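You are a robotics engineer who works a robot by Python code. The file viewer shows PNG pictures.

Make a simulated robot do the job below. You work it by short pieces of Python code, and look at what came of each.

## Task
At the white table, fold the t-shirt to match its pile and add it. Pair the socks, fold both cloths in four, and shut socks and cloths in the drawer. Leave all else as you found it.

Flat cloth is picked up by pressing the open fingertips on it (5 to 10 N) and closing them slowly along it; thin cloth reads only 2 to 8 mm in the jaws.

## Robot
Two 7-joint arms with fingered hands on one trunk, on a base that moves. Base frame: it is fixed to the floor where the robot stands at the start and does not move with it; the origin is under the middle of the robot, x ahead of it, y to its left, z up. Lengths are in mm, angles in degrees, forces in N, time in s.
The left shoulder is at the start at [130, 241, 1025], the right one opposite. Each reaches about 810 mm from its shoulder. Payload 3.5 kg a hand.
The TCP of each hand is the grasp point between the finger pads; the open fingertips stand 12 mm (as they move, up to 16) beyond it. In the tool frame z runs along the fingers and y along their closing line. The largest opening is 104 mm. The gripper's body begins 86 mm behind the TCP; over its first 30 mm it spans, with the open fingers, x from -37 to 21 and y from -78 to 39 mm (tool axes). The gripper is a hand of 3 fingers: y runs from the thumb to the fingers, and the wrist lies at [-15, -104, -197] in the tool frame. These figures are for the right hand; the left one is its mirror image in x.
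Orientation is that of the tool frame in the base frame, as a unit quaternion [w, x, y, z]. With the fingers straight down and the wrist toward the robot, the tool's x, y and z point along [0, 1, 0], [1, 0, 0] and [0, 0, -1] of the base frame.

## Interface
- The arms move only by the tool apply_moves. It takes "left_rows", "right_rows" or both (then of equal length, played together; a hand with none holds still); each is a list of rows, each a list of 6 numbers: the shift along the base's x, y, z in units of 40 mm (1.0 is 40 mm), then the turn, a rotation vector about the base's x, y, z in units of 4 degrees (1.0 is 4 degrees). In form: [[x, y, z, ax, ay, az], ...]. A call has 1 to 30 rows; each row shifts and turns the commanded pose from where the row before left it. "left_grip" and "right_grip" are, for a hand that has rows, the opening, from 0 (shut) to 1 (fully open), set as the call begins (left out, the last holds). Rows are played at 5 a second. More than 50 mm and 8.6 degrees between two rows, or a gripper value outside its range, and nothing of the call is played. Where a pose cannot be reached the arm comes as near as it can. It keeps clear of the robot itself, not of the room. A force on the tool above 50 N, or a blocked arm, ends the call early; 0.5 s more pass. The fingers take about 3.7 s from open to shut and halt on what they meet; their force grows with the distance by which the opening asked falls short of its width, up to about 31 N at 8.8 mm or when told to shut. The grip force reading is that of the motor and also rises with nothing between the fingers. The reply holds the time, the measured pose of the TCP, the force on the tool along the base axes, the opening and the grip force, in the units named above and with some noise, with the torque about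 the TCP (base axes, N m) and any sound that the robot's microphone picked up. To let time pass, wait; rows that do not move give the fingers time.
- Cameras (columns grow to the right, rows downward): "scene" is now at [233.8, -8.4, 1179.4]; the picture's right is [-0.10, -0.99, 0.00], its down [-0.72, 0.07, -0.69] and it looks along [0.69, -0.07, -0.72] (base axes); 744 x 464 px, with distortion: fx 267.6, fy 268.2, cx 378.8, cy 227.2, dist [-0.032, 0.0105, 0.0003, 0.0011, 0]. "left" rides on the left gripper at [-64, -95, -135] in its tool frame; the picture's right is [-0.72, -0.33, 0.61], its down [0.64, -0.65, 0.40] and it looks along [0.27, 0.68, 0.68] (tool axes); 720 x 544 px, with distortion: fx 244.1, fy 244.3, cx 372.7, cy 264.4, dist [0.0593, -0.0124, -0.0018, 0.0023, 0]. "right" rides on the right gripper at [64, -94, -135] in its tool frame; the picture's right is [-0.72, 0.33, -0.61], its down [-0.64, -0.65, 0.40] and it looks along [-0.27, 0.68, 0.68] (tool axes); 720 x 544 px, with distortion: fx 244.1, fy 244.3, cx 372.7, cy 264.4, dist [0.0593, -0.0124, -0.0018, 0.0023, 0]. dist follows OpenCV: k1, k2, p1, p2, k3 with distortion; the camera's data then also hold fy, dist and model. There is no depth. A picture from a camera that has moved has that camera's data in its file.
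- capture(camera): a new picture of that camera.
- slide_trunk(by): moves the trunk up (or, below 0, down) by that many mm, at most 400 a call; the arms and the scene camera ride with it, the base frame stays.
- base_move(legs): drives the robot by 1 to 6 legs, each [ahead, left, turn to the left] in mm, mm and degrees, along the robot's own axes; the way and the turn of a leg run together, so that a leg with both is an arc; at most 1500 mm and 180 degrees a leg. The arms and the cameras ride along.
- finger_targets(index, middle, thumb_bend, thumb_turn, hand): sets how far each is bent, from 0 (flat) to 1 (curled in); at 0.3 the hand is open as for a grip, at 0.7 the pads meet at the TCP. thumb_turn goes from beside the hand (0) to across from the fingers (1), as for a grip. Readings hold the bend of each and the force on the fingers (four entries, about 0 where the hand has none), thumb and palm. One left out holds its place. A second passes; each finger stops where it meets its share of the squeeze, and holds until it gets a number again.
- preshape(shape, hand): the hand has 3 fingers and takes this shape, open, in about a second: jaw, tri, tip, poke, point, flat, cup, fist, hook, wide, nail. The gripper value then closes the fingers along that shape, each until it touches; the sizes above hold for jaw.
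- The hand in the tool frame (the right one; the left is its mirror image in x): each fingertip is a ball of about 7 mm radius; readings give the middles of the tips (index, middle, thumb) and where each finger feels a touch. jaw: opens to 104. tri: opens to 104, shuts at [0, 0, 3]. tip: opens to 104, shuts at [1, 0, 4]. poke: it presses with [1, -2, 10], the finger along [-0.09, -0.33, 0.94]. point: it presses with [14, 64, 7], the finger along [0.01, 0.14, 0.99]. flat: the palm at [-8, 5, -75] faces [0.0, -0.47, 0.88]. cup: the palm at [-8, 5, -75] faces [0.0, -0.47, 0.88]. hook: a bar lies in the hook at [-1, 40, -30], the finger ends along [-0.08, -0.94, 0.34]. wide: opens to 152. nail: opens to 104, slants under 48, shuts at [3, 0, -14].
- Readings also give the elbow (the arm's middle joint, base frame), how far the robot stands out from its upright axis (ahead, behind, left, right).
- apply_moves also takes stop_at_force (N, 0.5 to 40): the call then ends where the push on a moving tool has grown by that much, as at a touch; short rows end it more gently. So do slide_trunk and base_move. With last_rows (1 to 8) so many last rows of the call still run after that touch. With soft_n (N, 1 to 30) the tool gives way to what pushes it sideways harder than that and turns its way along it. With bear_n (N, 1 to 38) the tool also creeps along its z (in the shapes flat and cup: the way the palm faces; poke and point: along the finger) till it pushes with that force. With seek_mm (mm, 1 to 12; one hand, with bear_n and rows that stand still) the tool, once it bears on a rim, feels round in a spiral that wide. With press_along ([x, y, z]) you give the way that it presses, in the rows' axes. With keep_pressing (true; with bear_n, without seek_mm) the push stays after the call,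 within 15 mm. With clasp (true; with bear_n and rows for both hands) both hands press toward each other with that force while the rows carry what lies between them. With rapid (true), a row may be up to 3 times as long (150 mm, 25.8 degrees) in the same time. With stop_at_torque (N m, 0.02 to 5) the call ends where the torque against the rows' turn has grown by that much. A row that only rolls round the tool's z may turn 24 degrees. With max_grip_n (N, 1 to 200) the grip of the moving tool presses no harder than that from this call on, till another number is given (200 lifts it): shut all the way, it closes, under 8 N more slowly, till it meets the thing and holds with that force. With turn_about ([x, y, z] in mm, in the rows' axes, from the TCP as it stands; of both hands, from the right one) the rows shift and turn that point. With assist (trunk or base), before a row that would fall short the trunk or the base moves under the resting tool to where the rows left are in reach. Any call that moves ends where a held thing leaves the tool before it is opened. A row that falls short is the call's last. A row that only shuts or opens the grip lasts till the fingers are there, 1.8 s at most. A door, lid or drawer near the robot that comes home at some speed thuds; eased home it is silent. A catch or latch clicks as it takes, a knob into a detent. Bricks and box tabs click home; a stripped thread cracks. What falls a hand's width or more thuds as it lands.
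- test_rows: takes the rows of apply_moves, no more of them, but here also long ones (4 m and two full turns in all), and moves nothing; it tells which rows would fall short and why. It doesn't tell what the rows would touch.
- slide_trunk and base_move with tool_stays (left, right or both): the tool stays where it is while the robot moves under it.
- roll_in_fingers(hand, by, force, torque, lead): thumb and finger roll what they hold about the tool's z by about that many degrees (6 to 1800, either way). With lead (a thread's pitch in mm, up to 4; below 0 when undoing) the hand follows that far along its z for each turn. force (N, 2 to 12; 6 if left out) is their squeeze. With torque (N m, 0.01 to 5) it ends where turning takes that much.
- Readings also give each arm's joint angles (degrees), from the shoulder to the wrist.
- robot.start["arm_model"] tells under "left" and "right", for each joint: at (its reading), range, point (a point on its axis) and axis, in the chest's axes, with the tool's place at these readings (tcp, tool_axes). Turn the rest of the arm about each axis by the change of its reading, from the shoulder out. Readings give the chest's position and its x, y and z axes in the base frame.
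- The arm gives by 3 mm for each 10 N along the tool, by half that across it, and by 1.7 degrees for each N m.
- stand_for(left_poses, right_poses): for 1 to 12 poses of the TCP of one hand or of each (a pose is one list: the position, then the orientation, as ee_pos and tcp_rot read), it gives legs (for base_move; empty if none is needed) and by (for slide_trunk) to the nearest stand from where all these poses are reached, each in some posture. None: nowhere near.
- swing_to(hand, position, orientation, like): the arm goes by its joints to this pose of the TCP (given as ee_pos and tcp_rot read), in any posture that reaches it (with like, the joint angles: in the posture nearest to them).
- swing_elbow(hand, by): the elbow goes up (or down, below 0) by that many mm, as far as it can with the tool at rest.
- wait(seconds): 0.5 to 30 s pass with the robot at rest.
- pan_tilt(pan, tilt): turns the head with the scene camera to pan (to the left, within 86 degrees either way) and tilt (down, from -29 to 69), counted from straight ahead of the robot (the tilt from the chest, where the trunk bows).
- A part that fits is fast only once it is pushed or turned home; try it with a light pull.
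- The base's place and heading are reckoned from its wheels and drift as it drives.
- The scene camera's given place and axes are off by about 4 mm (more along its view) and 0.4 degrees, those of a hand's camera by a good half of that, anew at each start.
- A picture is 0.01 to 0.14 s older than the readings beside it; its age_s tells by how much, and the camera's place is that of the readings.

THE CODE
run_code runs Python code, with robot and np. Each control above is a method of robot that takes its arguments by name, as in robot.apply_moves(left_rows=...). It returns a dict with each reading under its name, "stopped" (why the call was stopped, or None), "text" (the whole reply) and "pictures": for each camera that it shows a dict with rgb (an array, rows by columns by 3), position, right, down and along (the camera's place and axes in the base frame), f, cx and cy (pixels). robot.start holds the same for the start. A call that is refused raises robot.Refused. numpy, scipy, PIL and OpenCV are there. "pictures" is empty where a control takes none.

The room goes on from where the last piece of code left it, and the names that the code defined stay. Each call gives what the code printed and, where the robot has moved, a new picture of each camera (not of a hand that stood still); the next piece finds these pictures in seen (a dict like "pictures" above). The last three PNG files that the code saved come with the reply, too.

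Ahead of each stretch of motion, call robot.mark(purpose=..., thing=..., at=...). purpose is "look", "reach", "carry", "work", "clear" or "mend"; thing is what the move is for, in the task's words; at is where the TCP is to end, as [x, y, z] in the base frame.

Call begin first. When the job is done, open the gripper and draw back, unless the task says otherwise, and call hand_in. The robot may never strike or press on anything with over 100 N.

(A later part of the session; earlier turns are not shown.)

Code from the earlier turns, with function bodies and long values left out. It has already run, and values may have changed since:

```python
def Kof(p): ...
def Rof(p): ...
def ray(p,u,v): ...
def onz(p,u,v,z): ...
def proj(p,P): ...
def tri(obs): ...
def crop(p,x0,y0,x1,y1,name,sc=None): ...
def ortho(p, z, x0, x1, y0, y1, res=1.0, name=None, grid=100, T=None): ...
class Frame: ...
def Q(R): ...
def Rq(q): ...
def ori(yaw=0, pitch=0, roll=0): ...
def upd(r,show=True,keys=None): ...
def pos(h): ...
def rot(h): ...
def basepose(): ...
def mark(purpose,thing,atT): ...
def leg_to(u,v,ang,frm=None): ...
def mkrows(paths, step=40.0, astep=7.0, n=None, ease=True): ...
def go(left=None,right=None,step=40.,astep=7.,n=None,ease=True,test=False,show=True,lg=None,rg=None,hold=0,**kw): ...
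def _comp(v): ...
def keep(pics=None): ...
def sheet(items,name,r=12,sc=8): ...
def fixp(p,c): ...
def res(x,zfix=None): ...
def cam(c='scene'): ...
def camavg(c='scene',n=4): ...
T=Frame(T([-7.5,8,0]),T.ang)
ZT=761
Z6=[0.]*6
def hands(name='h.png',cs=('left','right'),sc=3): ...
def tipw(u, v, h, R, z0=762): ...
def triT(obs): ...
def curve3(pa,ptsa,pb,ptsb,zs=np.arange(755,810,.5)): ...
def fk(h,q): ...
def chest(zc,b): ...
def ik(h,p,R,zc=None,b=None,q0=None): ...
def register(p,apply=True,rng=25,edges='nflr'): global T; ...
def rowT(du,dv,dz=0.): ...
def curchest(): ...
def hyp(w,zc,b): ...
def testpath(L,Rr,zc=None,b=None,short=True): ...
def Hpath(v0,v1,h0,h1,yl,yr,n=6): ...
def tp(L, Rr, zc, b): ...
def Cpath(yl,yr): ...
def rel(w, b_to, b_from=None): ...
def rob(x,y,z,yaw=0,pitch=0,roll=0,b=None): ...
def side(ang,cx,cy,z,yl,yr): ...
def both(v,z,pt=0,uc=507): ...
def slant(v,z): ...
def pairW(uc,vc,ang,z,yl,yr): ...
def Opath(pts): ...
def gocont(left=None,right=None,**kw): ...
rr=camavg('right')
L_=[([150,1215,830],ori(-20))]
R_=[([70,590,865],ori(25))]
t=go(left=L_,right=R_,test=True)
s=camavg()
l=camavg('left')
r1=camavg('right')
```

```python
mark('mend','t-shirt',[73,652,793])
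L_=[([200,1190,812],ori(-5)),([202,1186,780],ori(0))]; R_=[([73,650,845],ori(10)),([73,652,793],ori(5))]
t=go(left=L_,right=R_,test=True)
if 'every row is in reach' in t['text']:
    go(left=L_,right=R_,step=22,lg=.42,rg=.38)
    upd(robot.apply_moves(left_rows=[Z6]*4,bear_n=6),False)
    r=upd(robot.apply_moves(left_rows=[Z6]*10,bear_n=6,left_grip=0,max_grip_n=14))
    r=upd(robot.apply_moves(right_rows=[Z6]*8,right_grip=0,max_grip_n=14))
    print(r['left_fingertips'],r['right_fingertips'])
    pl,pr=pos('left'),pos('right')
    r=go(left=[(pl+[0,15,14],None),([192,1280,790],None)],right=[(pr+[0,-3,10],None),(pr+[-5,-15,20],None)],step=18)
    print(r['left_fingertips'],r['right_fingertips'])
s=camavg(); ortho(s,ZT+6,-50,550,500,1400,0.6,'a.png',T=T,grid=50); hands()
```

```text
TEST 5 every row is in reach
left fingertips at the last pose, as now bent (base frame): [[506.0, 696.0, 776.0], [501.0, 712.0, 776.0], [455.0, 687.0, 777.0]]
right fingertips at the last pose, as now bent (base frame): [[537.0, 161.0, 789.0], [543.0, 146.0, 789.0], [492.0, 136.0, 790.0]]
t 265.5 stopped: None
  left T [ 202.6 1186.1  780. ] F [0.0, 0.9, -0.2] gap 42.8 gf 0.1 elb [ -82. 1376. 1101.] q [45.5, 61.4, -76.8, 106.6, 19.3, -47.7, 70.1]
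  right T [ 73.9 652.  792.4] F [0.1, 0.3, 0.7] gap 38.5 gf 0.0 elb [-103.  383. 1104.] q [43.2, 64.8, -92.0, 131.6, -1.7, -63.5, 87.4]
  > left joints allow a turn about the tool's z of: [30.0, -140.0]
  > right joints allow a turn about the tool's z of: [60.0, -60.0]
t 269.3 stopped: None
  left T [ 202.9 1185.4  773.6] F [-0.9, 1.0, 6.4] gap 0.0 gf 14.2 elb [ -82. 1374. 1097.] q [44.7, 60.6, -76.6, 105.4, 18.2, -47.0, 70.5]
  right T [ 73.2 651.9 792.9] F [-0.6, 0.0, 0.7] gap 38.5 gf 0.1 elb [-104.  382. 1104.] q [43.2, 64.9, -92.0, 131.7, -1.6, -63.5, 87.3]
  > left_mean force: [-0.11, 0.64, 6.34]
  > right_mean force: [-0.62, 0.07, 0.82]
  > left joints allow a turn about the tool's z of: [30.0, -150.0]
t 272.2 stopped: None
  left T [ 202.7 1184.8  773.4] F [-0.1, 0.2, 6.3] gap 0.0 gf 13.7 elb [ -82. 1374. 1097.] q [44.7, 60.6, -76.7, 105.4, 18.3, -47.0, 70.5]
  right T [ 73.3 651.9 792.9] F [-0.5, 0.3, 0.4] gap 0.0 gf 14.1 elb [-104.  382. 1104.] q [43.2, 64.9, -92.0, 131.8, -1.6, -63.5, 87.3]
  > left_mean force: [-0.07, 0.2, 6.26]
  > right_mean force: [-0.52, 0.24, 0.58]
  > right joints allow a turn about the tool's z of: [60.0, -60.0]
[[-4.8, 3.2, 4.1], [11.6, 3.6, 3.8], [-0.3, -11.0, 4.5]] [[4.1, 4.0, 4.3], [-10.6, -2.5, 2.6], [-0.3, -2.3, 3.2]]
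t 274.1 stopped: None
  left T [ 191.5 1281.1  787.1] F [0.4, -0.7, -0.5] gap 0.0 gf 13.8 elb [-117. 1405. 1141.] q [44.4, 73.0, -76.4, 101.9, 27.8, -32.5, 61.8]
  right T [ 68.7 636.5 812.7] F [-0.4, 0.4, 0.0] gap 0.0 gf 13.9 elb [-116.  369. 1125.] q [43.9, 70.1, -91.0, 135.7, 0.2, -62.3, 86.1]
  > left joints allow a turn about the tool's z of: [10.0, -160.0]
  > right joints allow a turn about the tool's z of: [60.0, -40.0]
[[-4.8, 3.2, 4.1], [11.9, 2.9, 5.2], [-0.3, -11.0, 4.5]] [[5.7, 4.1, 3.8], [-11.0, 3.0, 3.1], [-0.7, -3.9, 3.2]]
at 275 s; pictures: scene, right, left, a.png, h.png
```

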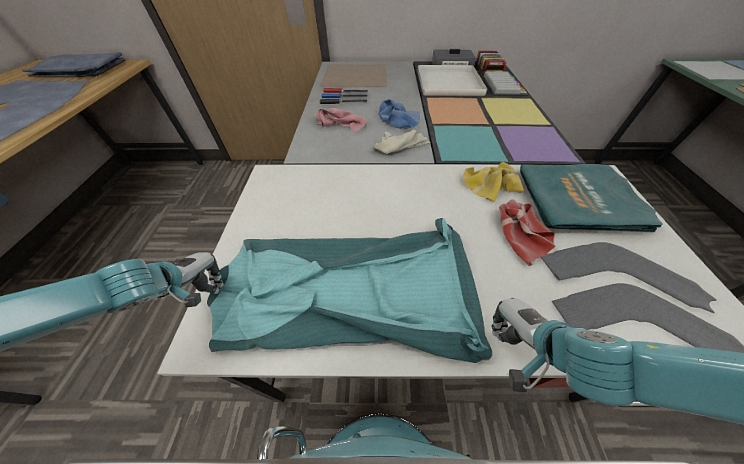

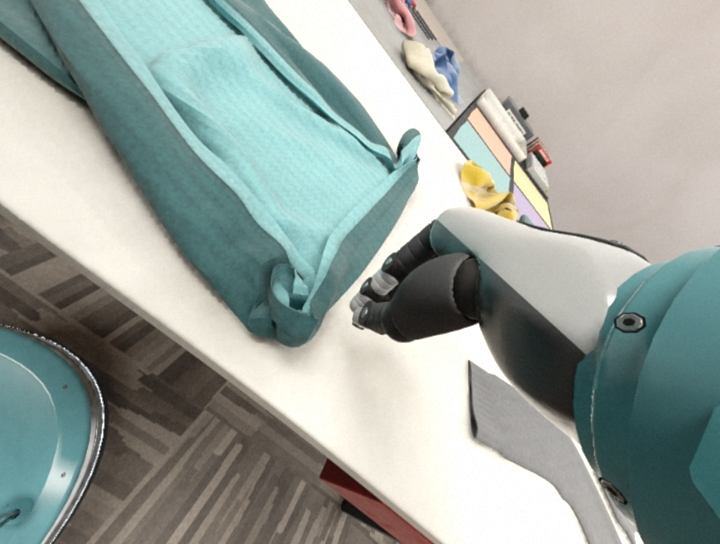

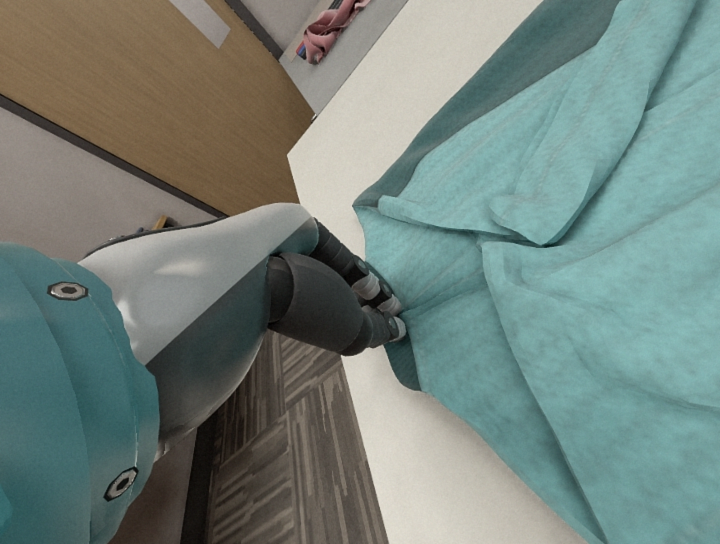

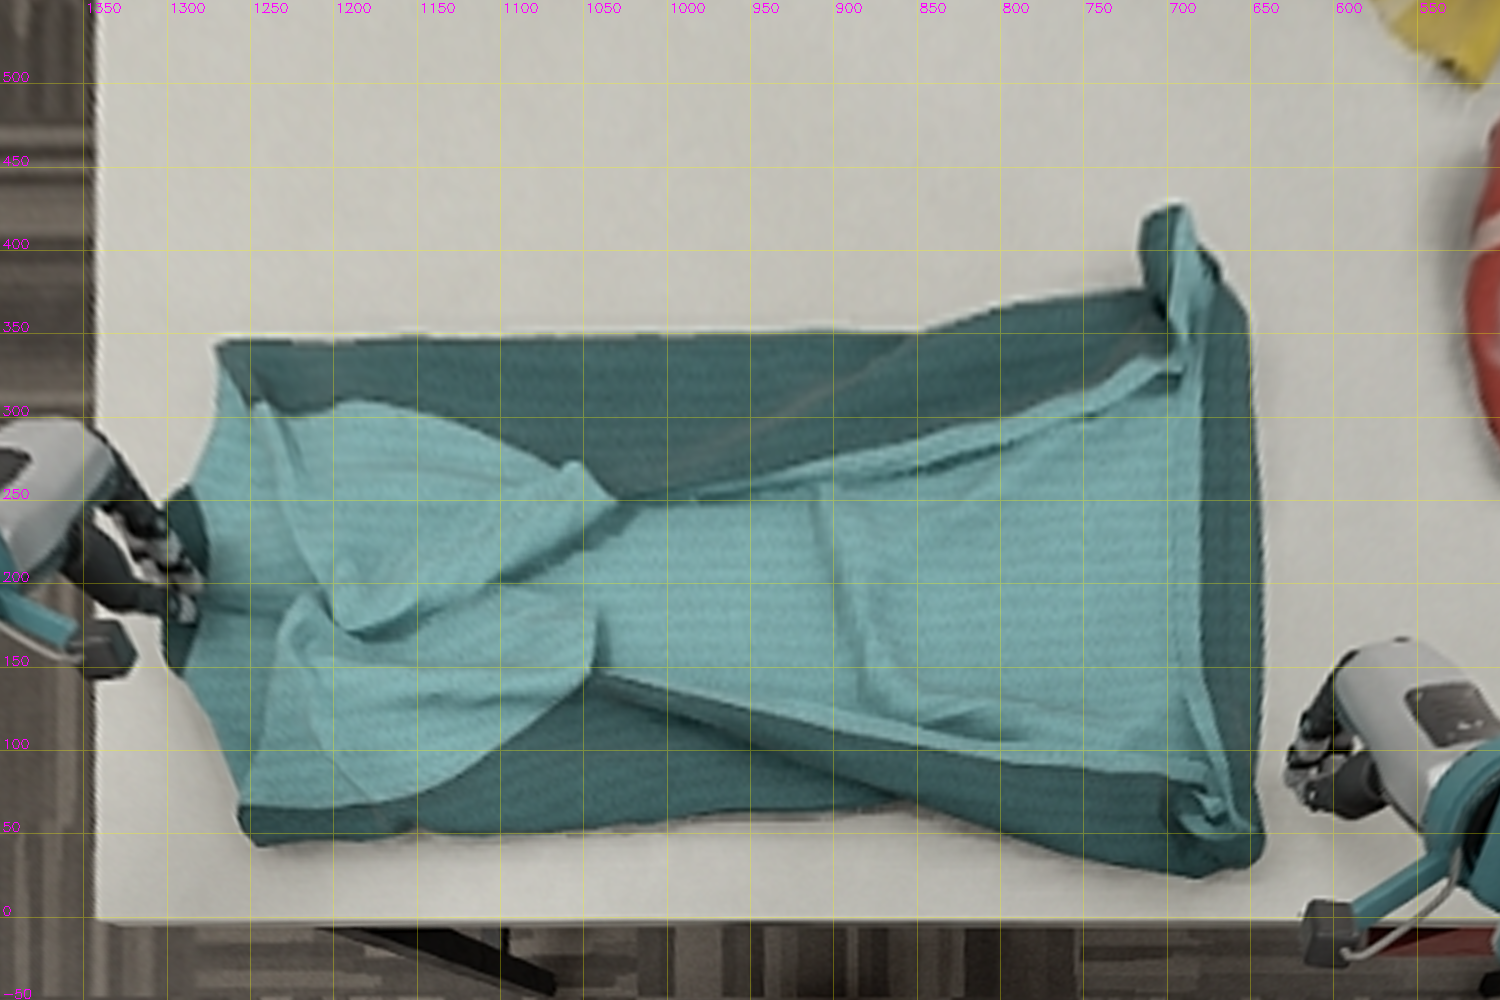

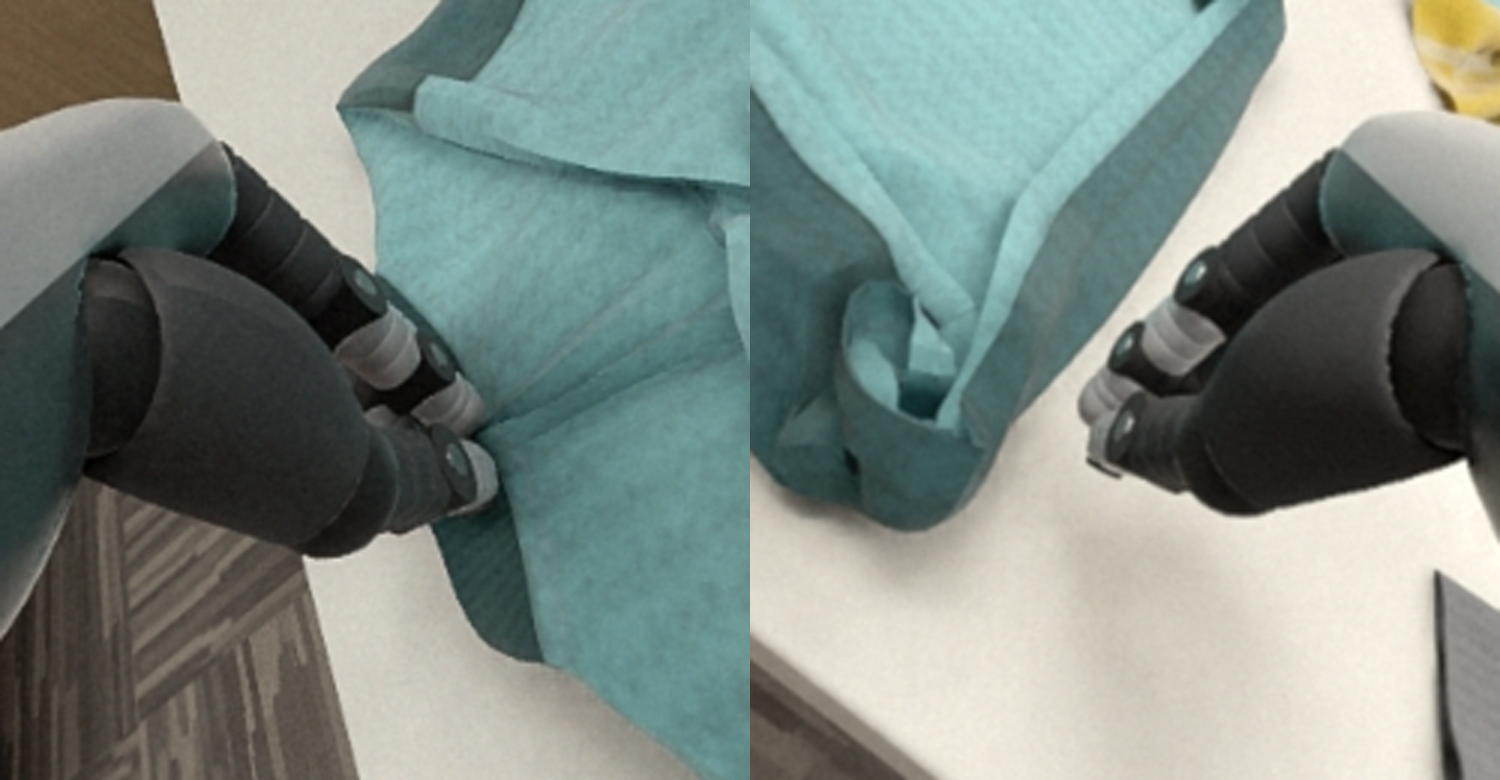

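```python
l_a=cam('left'); r_a=cam('right')
mark('mend','t-shirt',[185,1180,790])
go(left=[(pos('left')+[0,3,-6],None)],n=1,hold=3,lg=.4,show=False)
r=gocont(left=[(pos('left')+[0,0,35],None),([188,1215,845],ori(-5))],right=[([72,660,830],None),([78,690,835],ori(5))],step=25,rg=.4)
s=camavg(); l=camavg('left'); r1=camavg('right')
crop(l_a,440,130,680,330,'a.png',5); crop(l,340,160,580,400,'b.png',4); crop(r1,200,180,440,420,'c.png',4)
```

```text
t 280.8 stopped: None
  left T [ 187.5 1215.4  844.5] F [-0.5, 0.6, -0.6] gap 40.3 gf 0.0 elb [-111. 1406. 1153.] q [51.0, 73.8, -76.7, 117.0, 29.3, -45.2, 61.5]
  right T [ 77.6 689.8 835. ] F [0.7, -0.1, -0.3] gap 41.4 gf 0.0 elb [ -78.  397. 1094.] q [47.7, 59.7, -90.6, 138.8, 3.9, -76.0, 85.8]
  > left joints allow a turn about the tool's z of: [20.0, -130.0]
  > right joints allow a turn about the tool's z of: [40.0, -60.0]
at 281 s; pictures: scene, right, left, a.png, b.png, c.png
```

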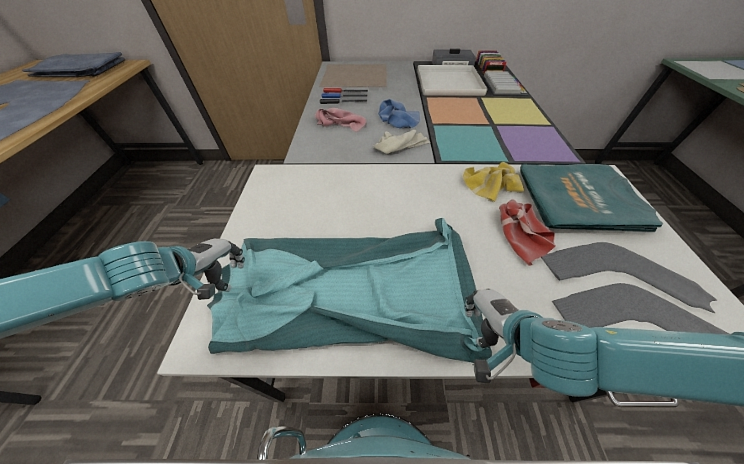

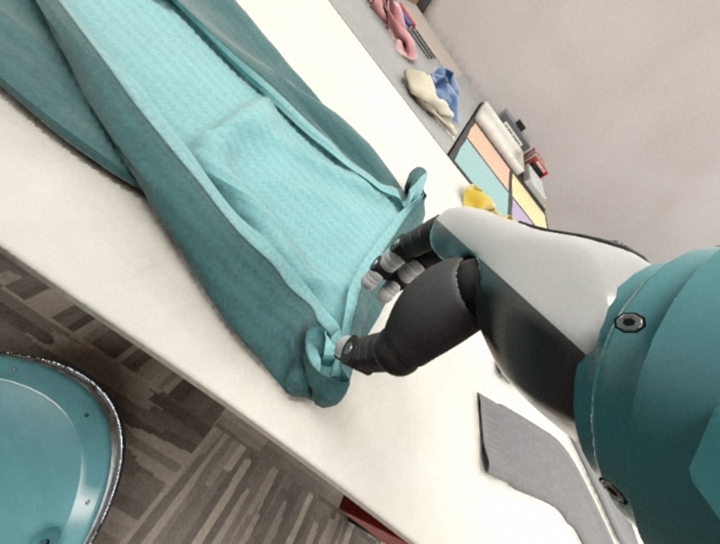

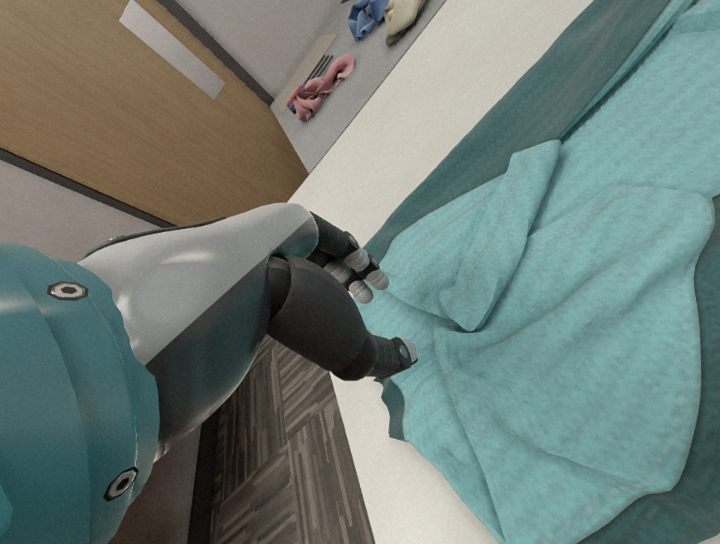

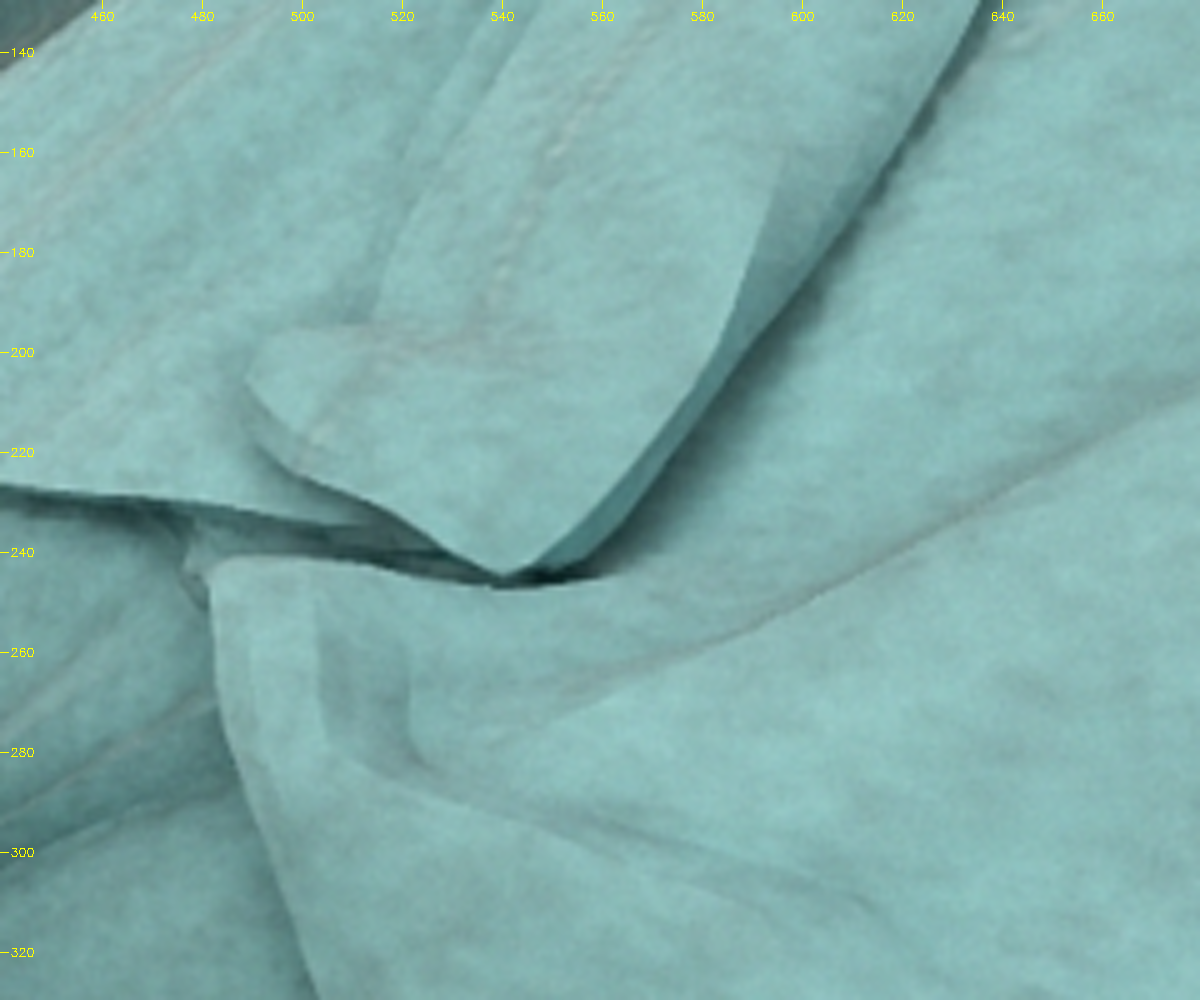

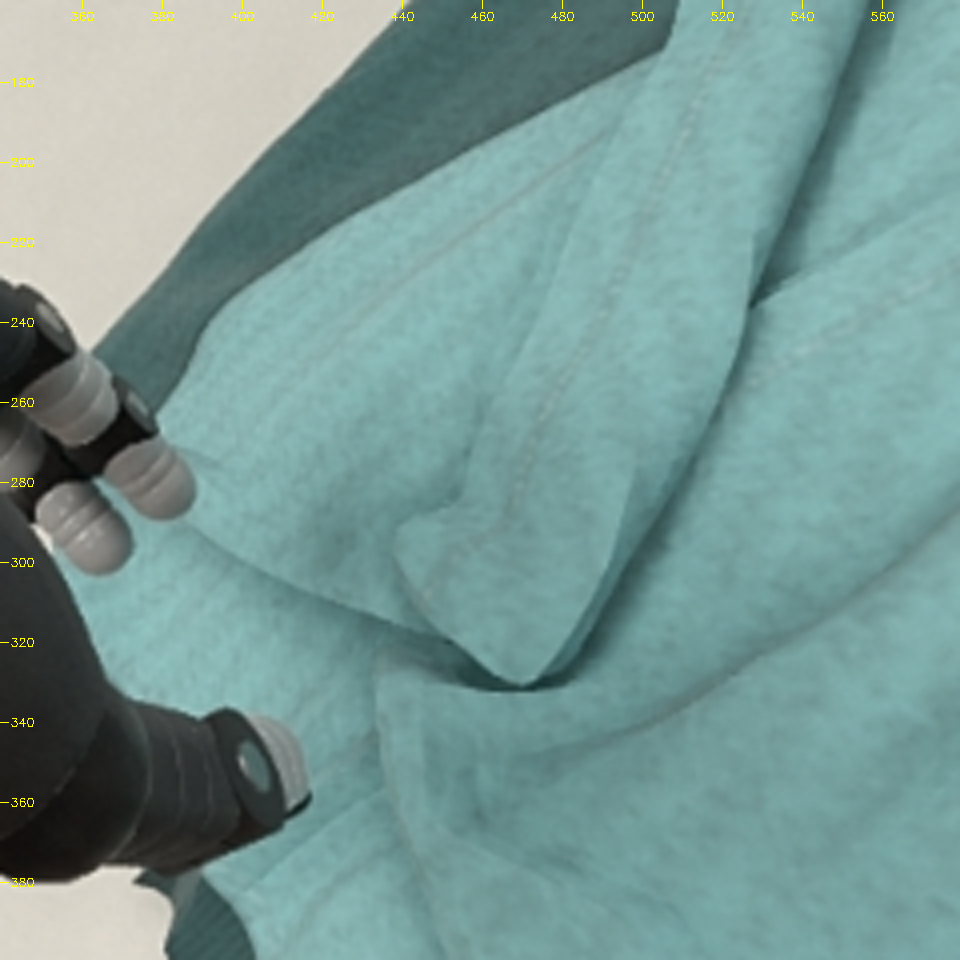

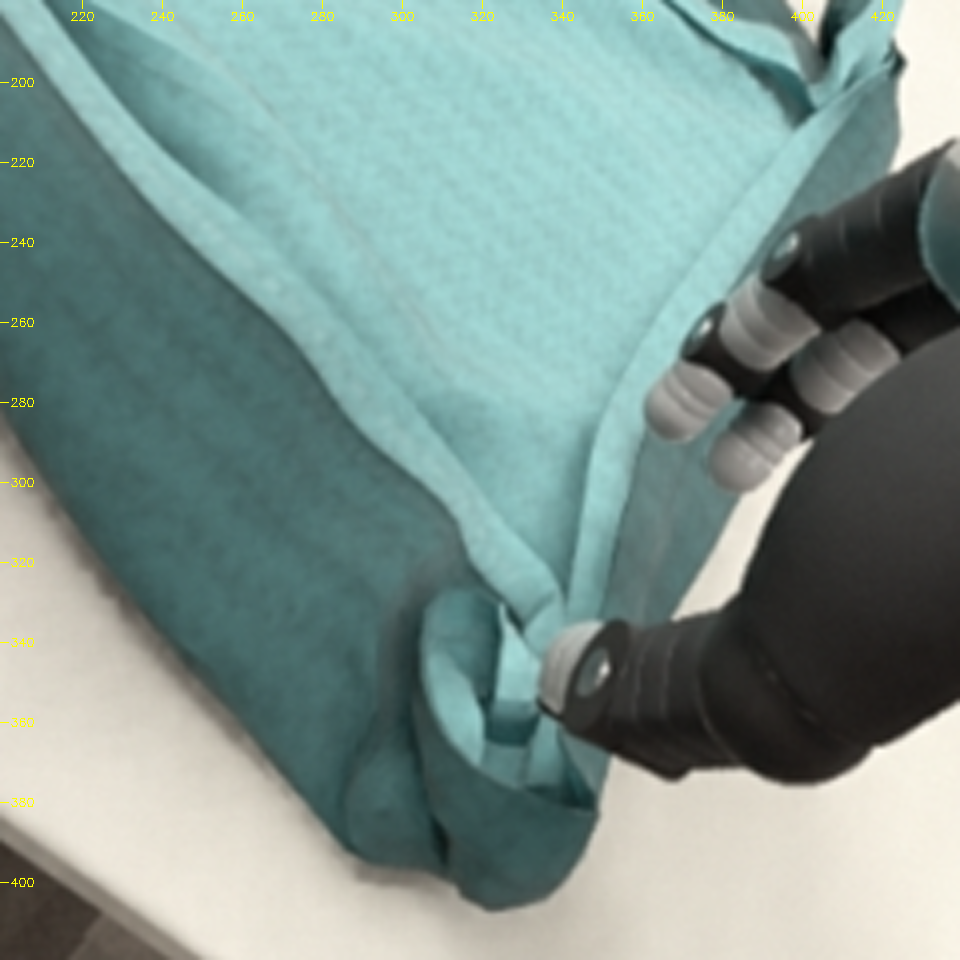

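```python
import inspect
s=camavg('scene'); l=camavg('left'); r1=camavg('right')
from PIL import Image
Image.fromarray(s['rgb']).resize((1488,928),Image.LANCZOS).save('s.png')
Image.fromarray(l['rgb']).resize((1440,1088),Image.LANCZOS).save('l.png')
Image.fromarray(r1['rgb']).resize((1440,1088),Image.LANCZOS).save('r.png')
```

```text
at 281 s; pictures: s.png, l.png, r.png
```

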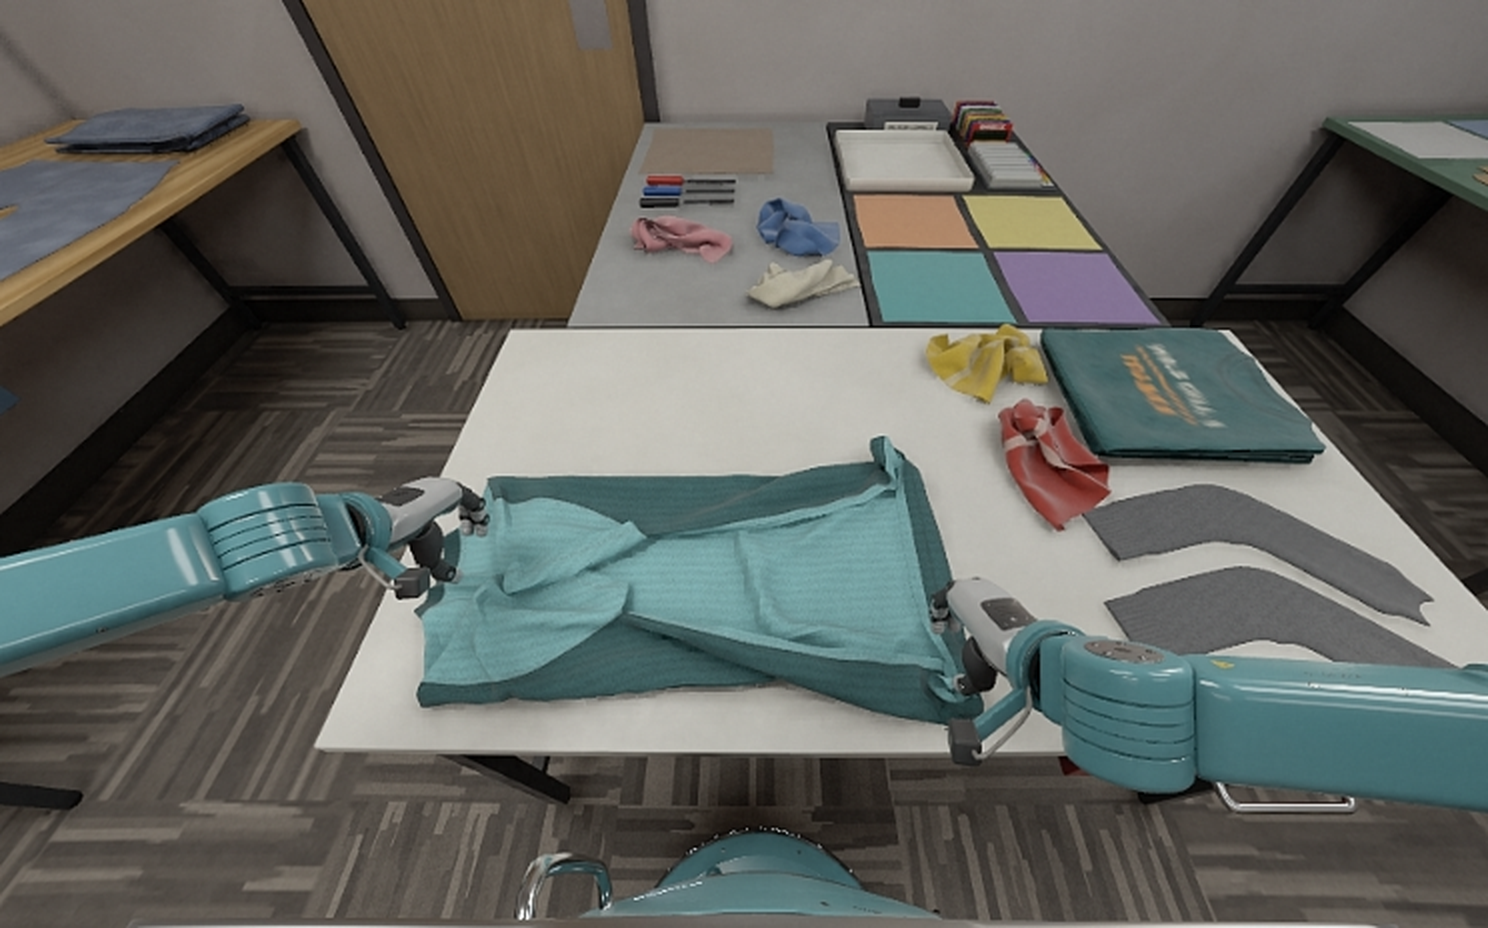

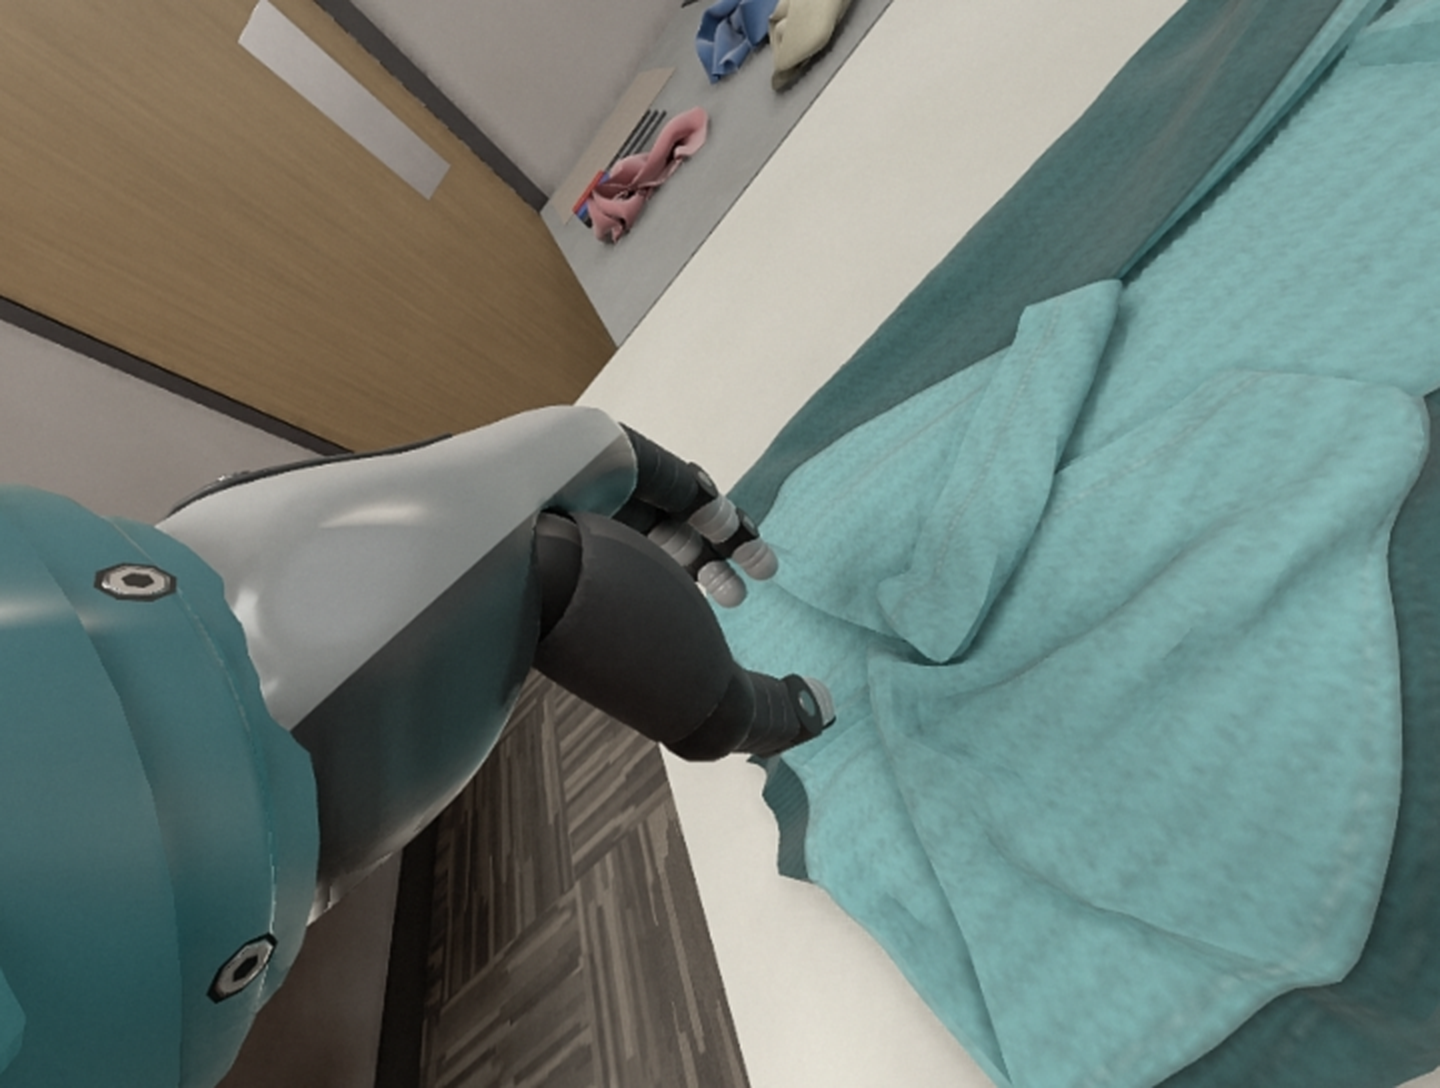

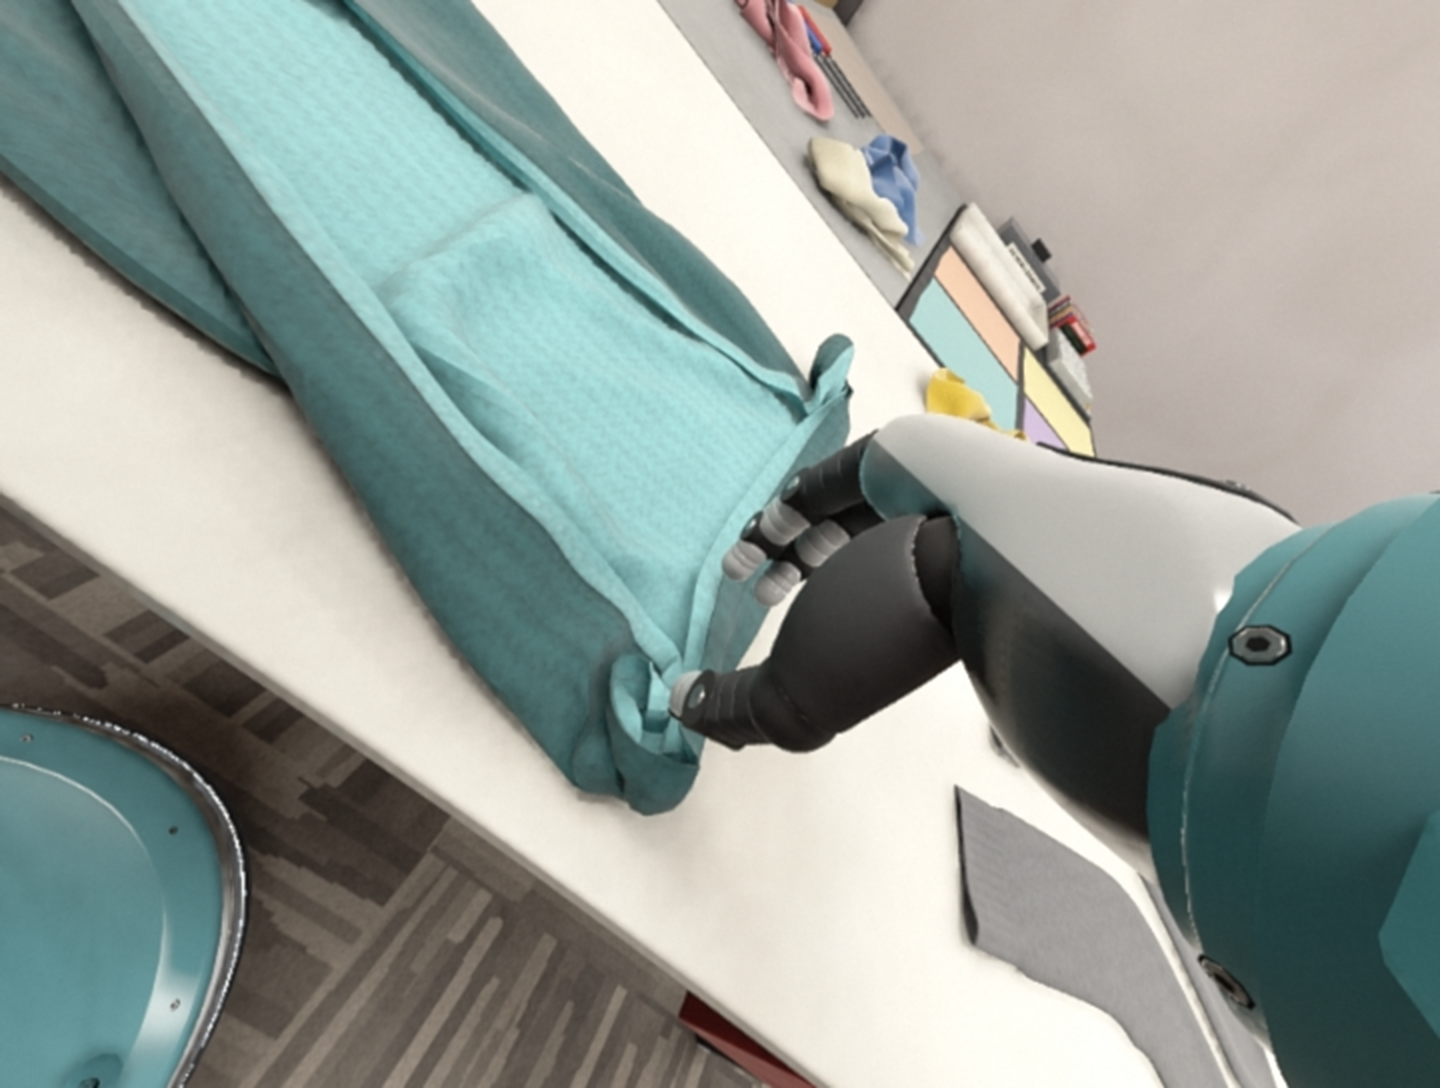

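```python
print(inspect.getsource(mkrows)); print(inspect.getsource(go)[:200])
ortho(s,770,-50,520,560,1400,0.6,'o.png',T=T,grid=50)
crop(l,380,120,720,500,'l.png',3)
crop(r1,240,270,400,430,'r.png',7)
print(triT([(l_a,540,245),(l,470,331)]),triT([(l_a,489,205),(l,438,296)]),triT([(l_a,482,244),(l,434,328)]))
print(pos('left'),pos('right'),basepose())
```

```text
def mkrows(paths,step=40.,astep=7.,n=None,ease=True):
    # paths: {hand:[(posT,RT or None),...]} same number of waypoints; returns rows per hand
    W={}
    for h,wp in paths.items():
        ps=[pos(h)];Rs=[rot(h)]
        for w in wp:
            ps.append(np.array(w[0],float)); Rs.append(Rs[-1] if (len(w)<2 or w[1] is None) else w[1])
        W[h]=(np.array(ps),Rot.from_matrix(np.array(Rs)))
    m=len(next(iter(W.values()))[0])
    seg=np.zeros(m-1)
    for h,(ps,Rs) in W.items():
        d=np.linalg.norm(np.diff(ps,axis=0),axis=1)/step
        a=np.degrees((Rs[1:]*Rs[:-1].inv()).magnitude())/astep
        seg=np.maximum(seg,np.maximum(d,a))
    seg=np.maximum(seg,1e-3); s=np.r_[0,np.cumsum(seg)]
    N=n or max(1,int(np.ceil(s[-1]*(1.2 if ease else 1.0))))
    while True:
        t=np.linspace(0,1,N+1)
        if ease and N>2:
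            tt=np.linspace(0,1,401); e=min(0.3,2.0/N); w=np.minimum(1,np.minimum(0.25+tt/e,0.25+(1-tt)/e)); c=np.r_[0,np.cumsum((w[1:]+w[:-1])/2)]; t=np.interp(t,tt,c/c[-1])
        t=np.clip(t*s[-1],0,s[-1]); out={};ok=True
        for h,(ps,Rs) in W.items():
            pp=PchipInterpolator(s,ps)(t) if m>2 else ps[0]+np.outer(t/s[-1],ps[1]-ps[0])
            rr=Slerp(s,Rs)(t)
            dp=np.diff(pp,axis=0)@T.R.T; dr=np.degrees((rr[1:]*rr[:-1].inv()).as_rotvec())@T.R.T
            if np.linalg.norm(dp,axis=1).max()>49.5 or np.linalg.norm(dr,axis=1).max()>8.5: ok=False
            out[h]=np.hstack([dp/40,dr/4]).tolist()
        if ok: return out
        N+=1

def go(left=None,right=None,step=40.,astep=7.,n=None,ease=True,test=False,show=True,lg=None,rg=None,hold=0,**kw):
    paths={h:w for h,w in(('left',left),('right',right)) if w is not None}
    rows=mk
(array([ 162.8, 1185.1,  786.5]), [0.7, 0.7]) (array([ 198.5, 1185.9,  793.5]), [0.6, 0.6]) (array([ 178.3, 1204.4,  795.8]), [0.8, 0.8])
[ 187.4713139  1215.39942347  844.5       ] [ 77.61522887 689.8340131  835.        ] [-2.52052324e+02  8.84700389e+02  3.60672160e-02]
at 281 s; pictures: o.png, l.png, r.png
```

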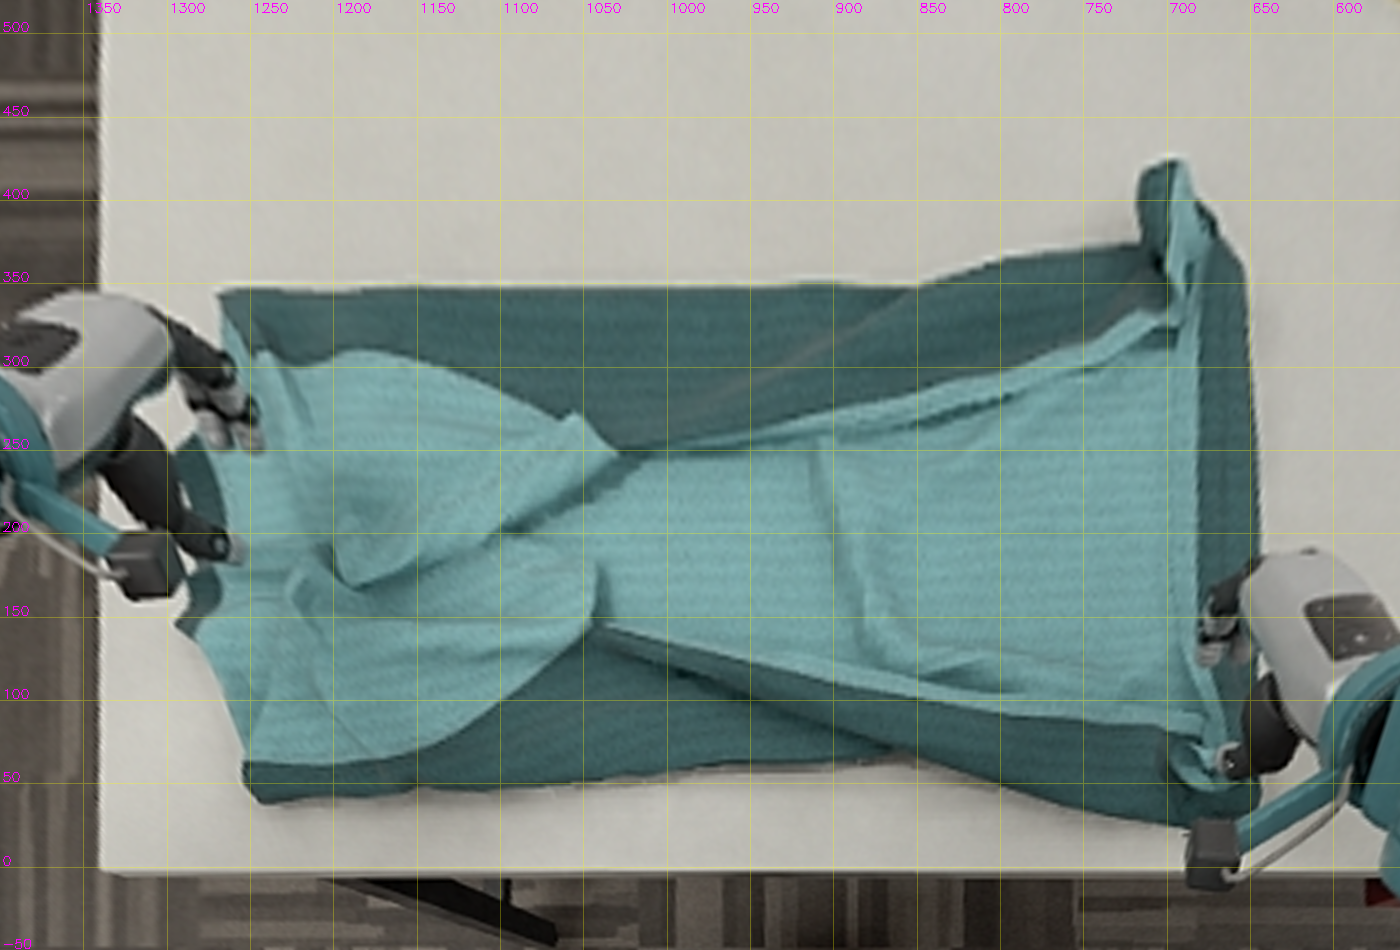

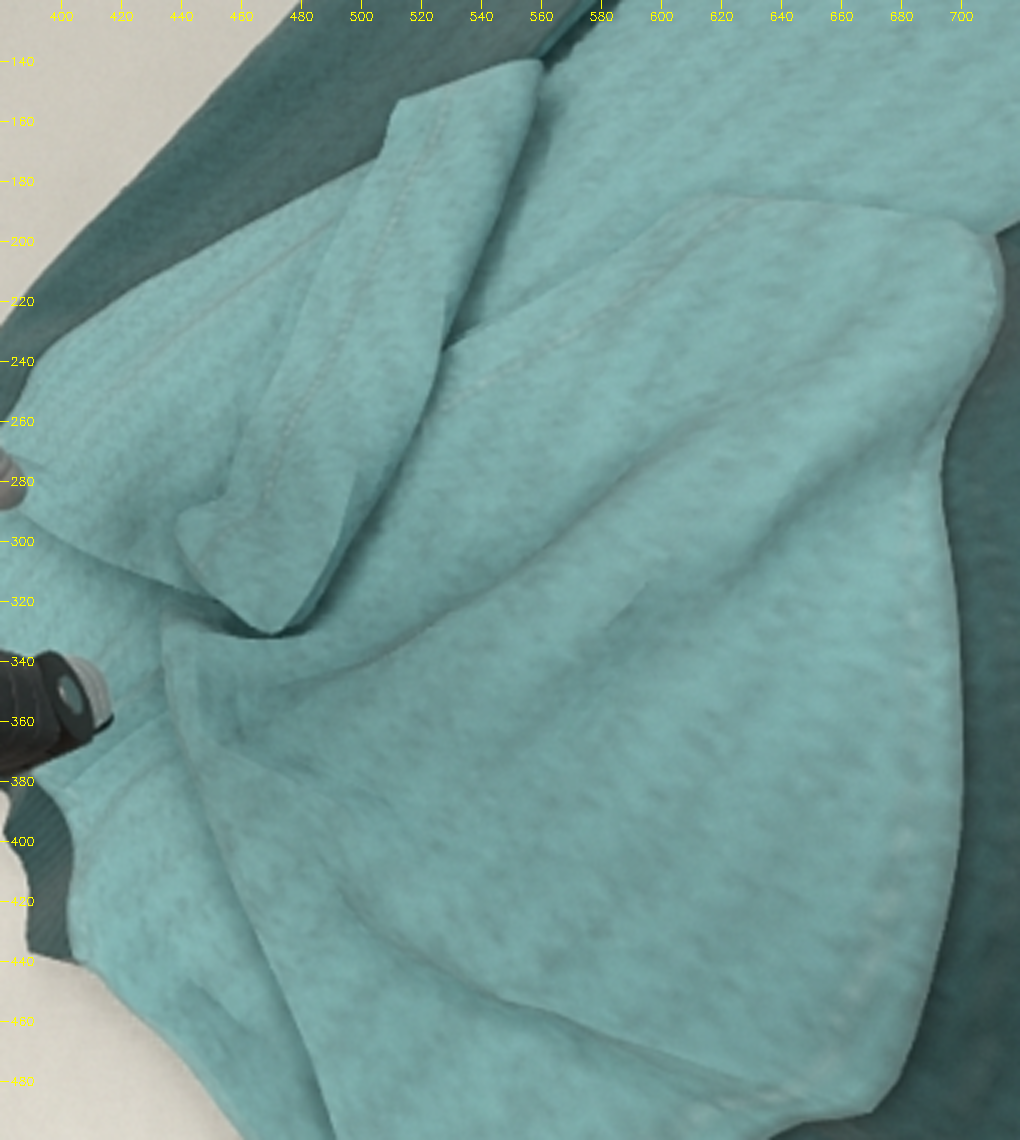

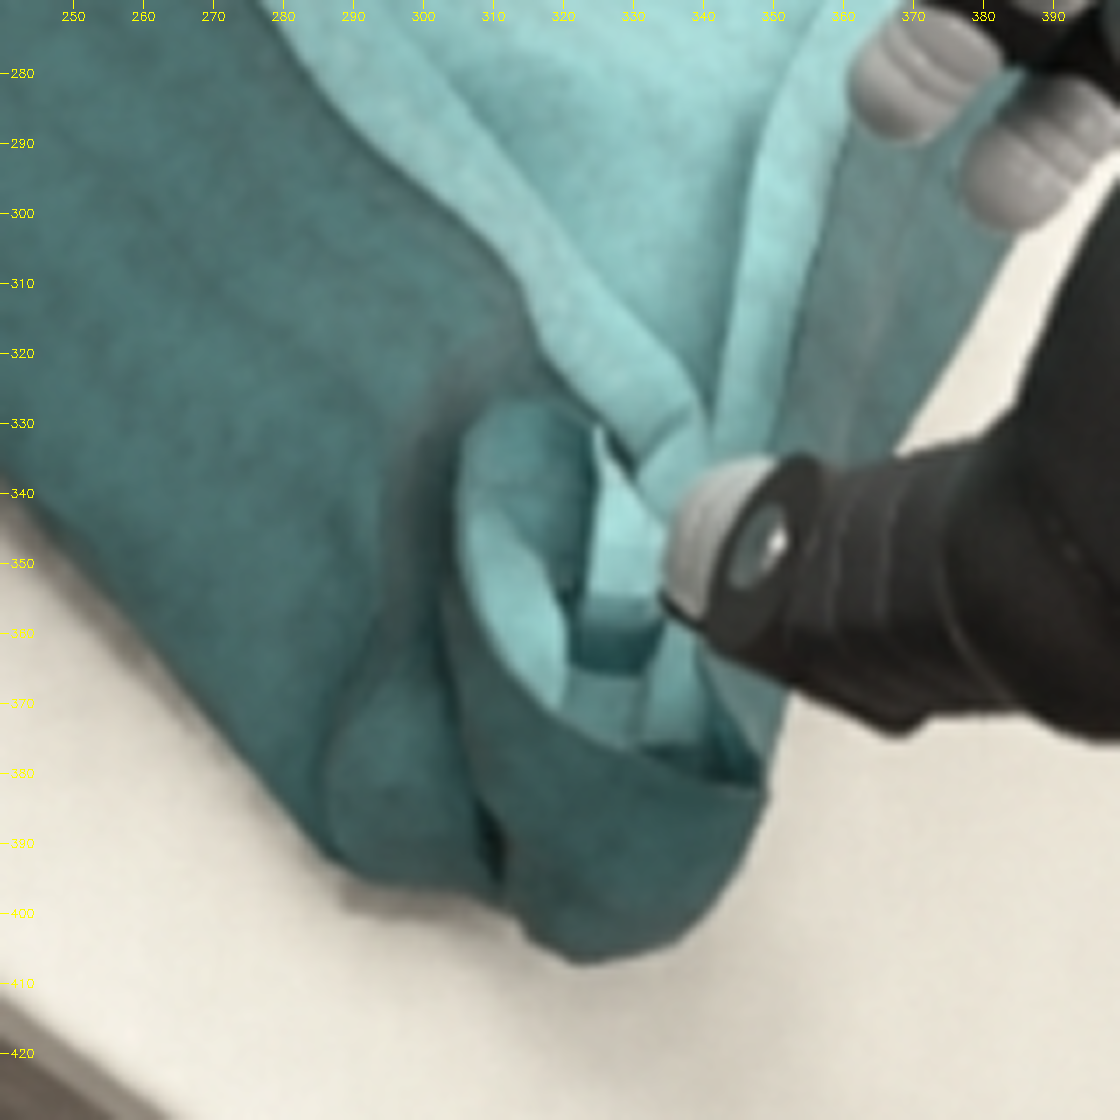

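```python
from scipy.ndimage import gaussian_filter
def sweep(pa,pb,u0,u1,v0,v1,zs,res=1.0,win=9):
    best=None;S=[]
    for z in zs:
        A=ortho(pa,z,u0,u1,v0,v1,res,T=T,grid=0).astype(float).mean(2); B=ortho(pb,z,u0,u1,v0,v1,res,T=T,grid=0).astype(float).mean(2)
        A=gaussian_filter(A,1.0)-gaussian_filter(A,5); B=gaussian_filter(B,1.0)-gaussian_filter(B,5)
        S.append(gaussian_filter(A*B,win)/np.sqrt(gaussian_filter(A*A,win)*gaussian_filter(B*B,win)+1e-6))
    S=np.array(S); return np.array(zs)[S.argmax(0)],S.max(0)
Z,C=sweep(l_a,l,80,320,1080,1280,np.arange(760,812,1.5))
print('v',list(range(1260,1090,-15)))
for u in range(300,90,-15):
    print(u,' '.join(('%4d'%Z[320-u,1280-v] if C[320-u,1280-v]>.55 else '   .') for v in range(1260,1090,-15)))
a=ortho(l,787,80,320,1030,1290,.35,T=T,grid=50); b=ortho(l_a,787,80,320,1030,1290,.35,T=T,grid=50)
Image.fromarray(np.hstack([a,b])).save('o.png')
a=ortho(r1,787,-10,200,600,820,.3,T=T,grid=50); b=ortho(r_a,787,-10,200,600,820,.3,T=T,grid=50)
Image.fromarray(np.hstack([a,b])).save('o2.png')
```

```text
v [1260, 1245, 1230, 1215, 1200, 1185, 1170, 1155, 1140, 1125, 1110, 1095]
300    .    .    .    .  763  770  772  770  769  769  767  767
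285    .    .    .    .  769  772  772  770  769  767  767  767
270    .    .    .    .    .    .    .    .    .  770  769  767
255    .    .    .    .    .  779  781  781    .    .    .  770
240    .    .    .  781  782  781  779  779  779  779  779  778
225    .    .  784  784  785    .  779  778  778  779  782  784
210    .    .    .  787  787  788  785  781  782  782  779  775
195    .    .    .  788  790  790  788  784  784  775  775  773
180    .    .    .  790  793  793  791  770  763  761    .    .
165    .    .    .  791  793  791  788  770  769    .    .    .
150    .    .    .    .  793  791  787  782    .    .    .    .
135    .    .  779    .    .    .    .    .    .    .    .    .
120    .  772  773    .    .    .    .    .    .    .    .    .
105  767  770  770    .    .    .    .    .    .    .    .    .
at 281 s; pictures: o.png, o2.png
```

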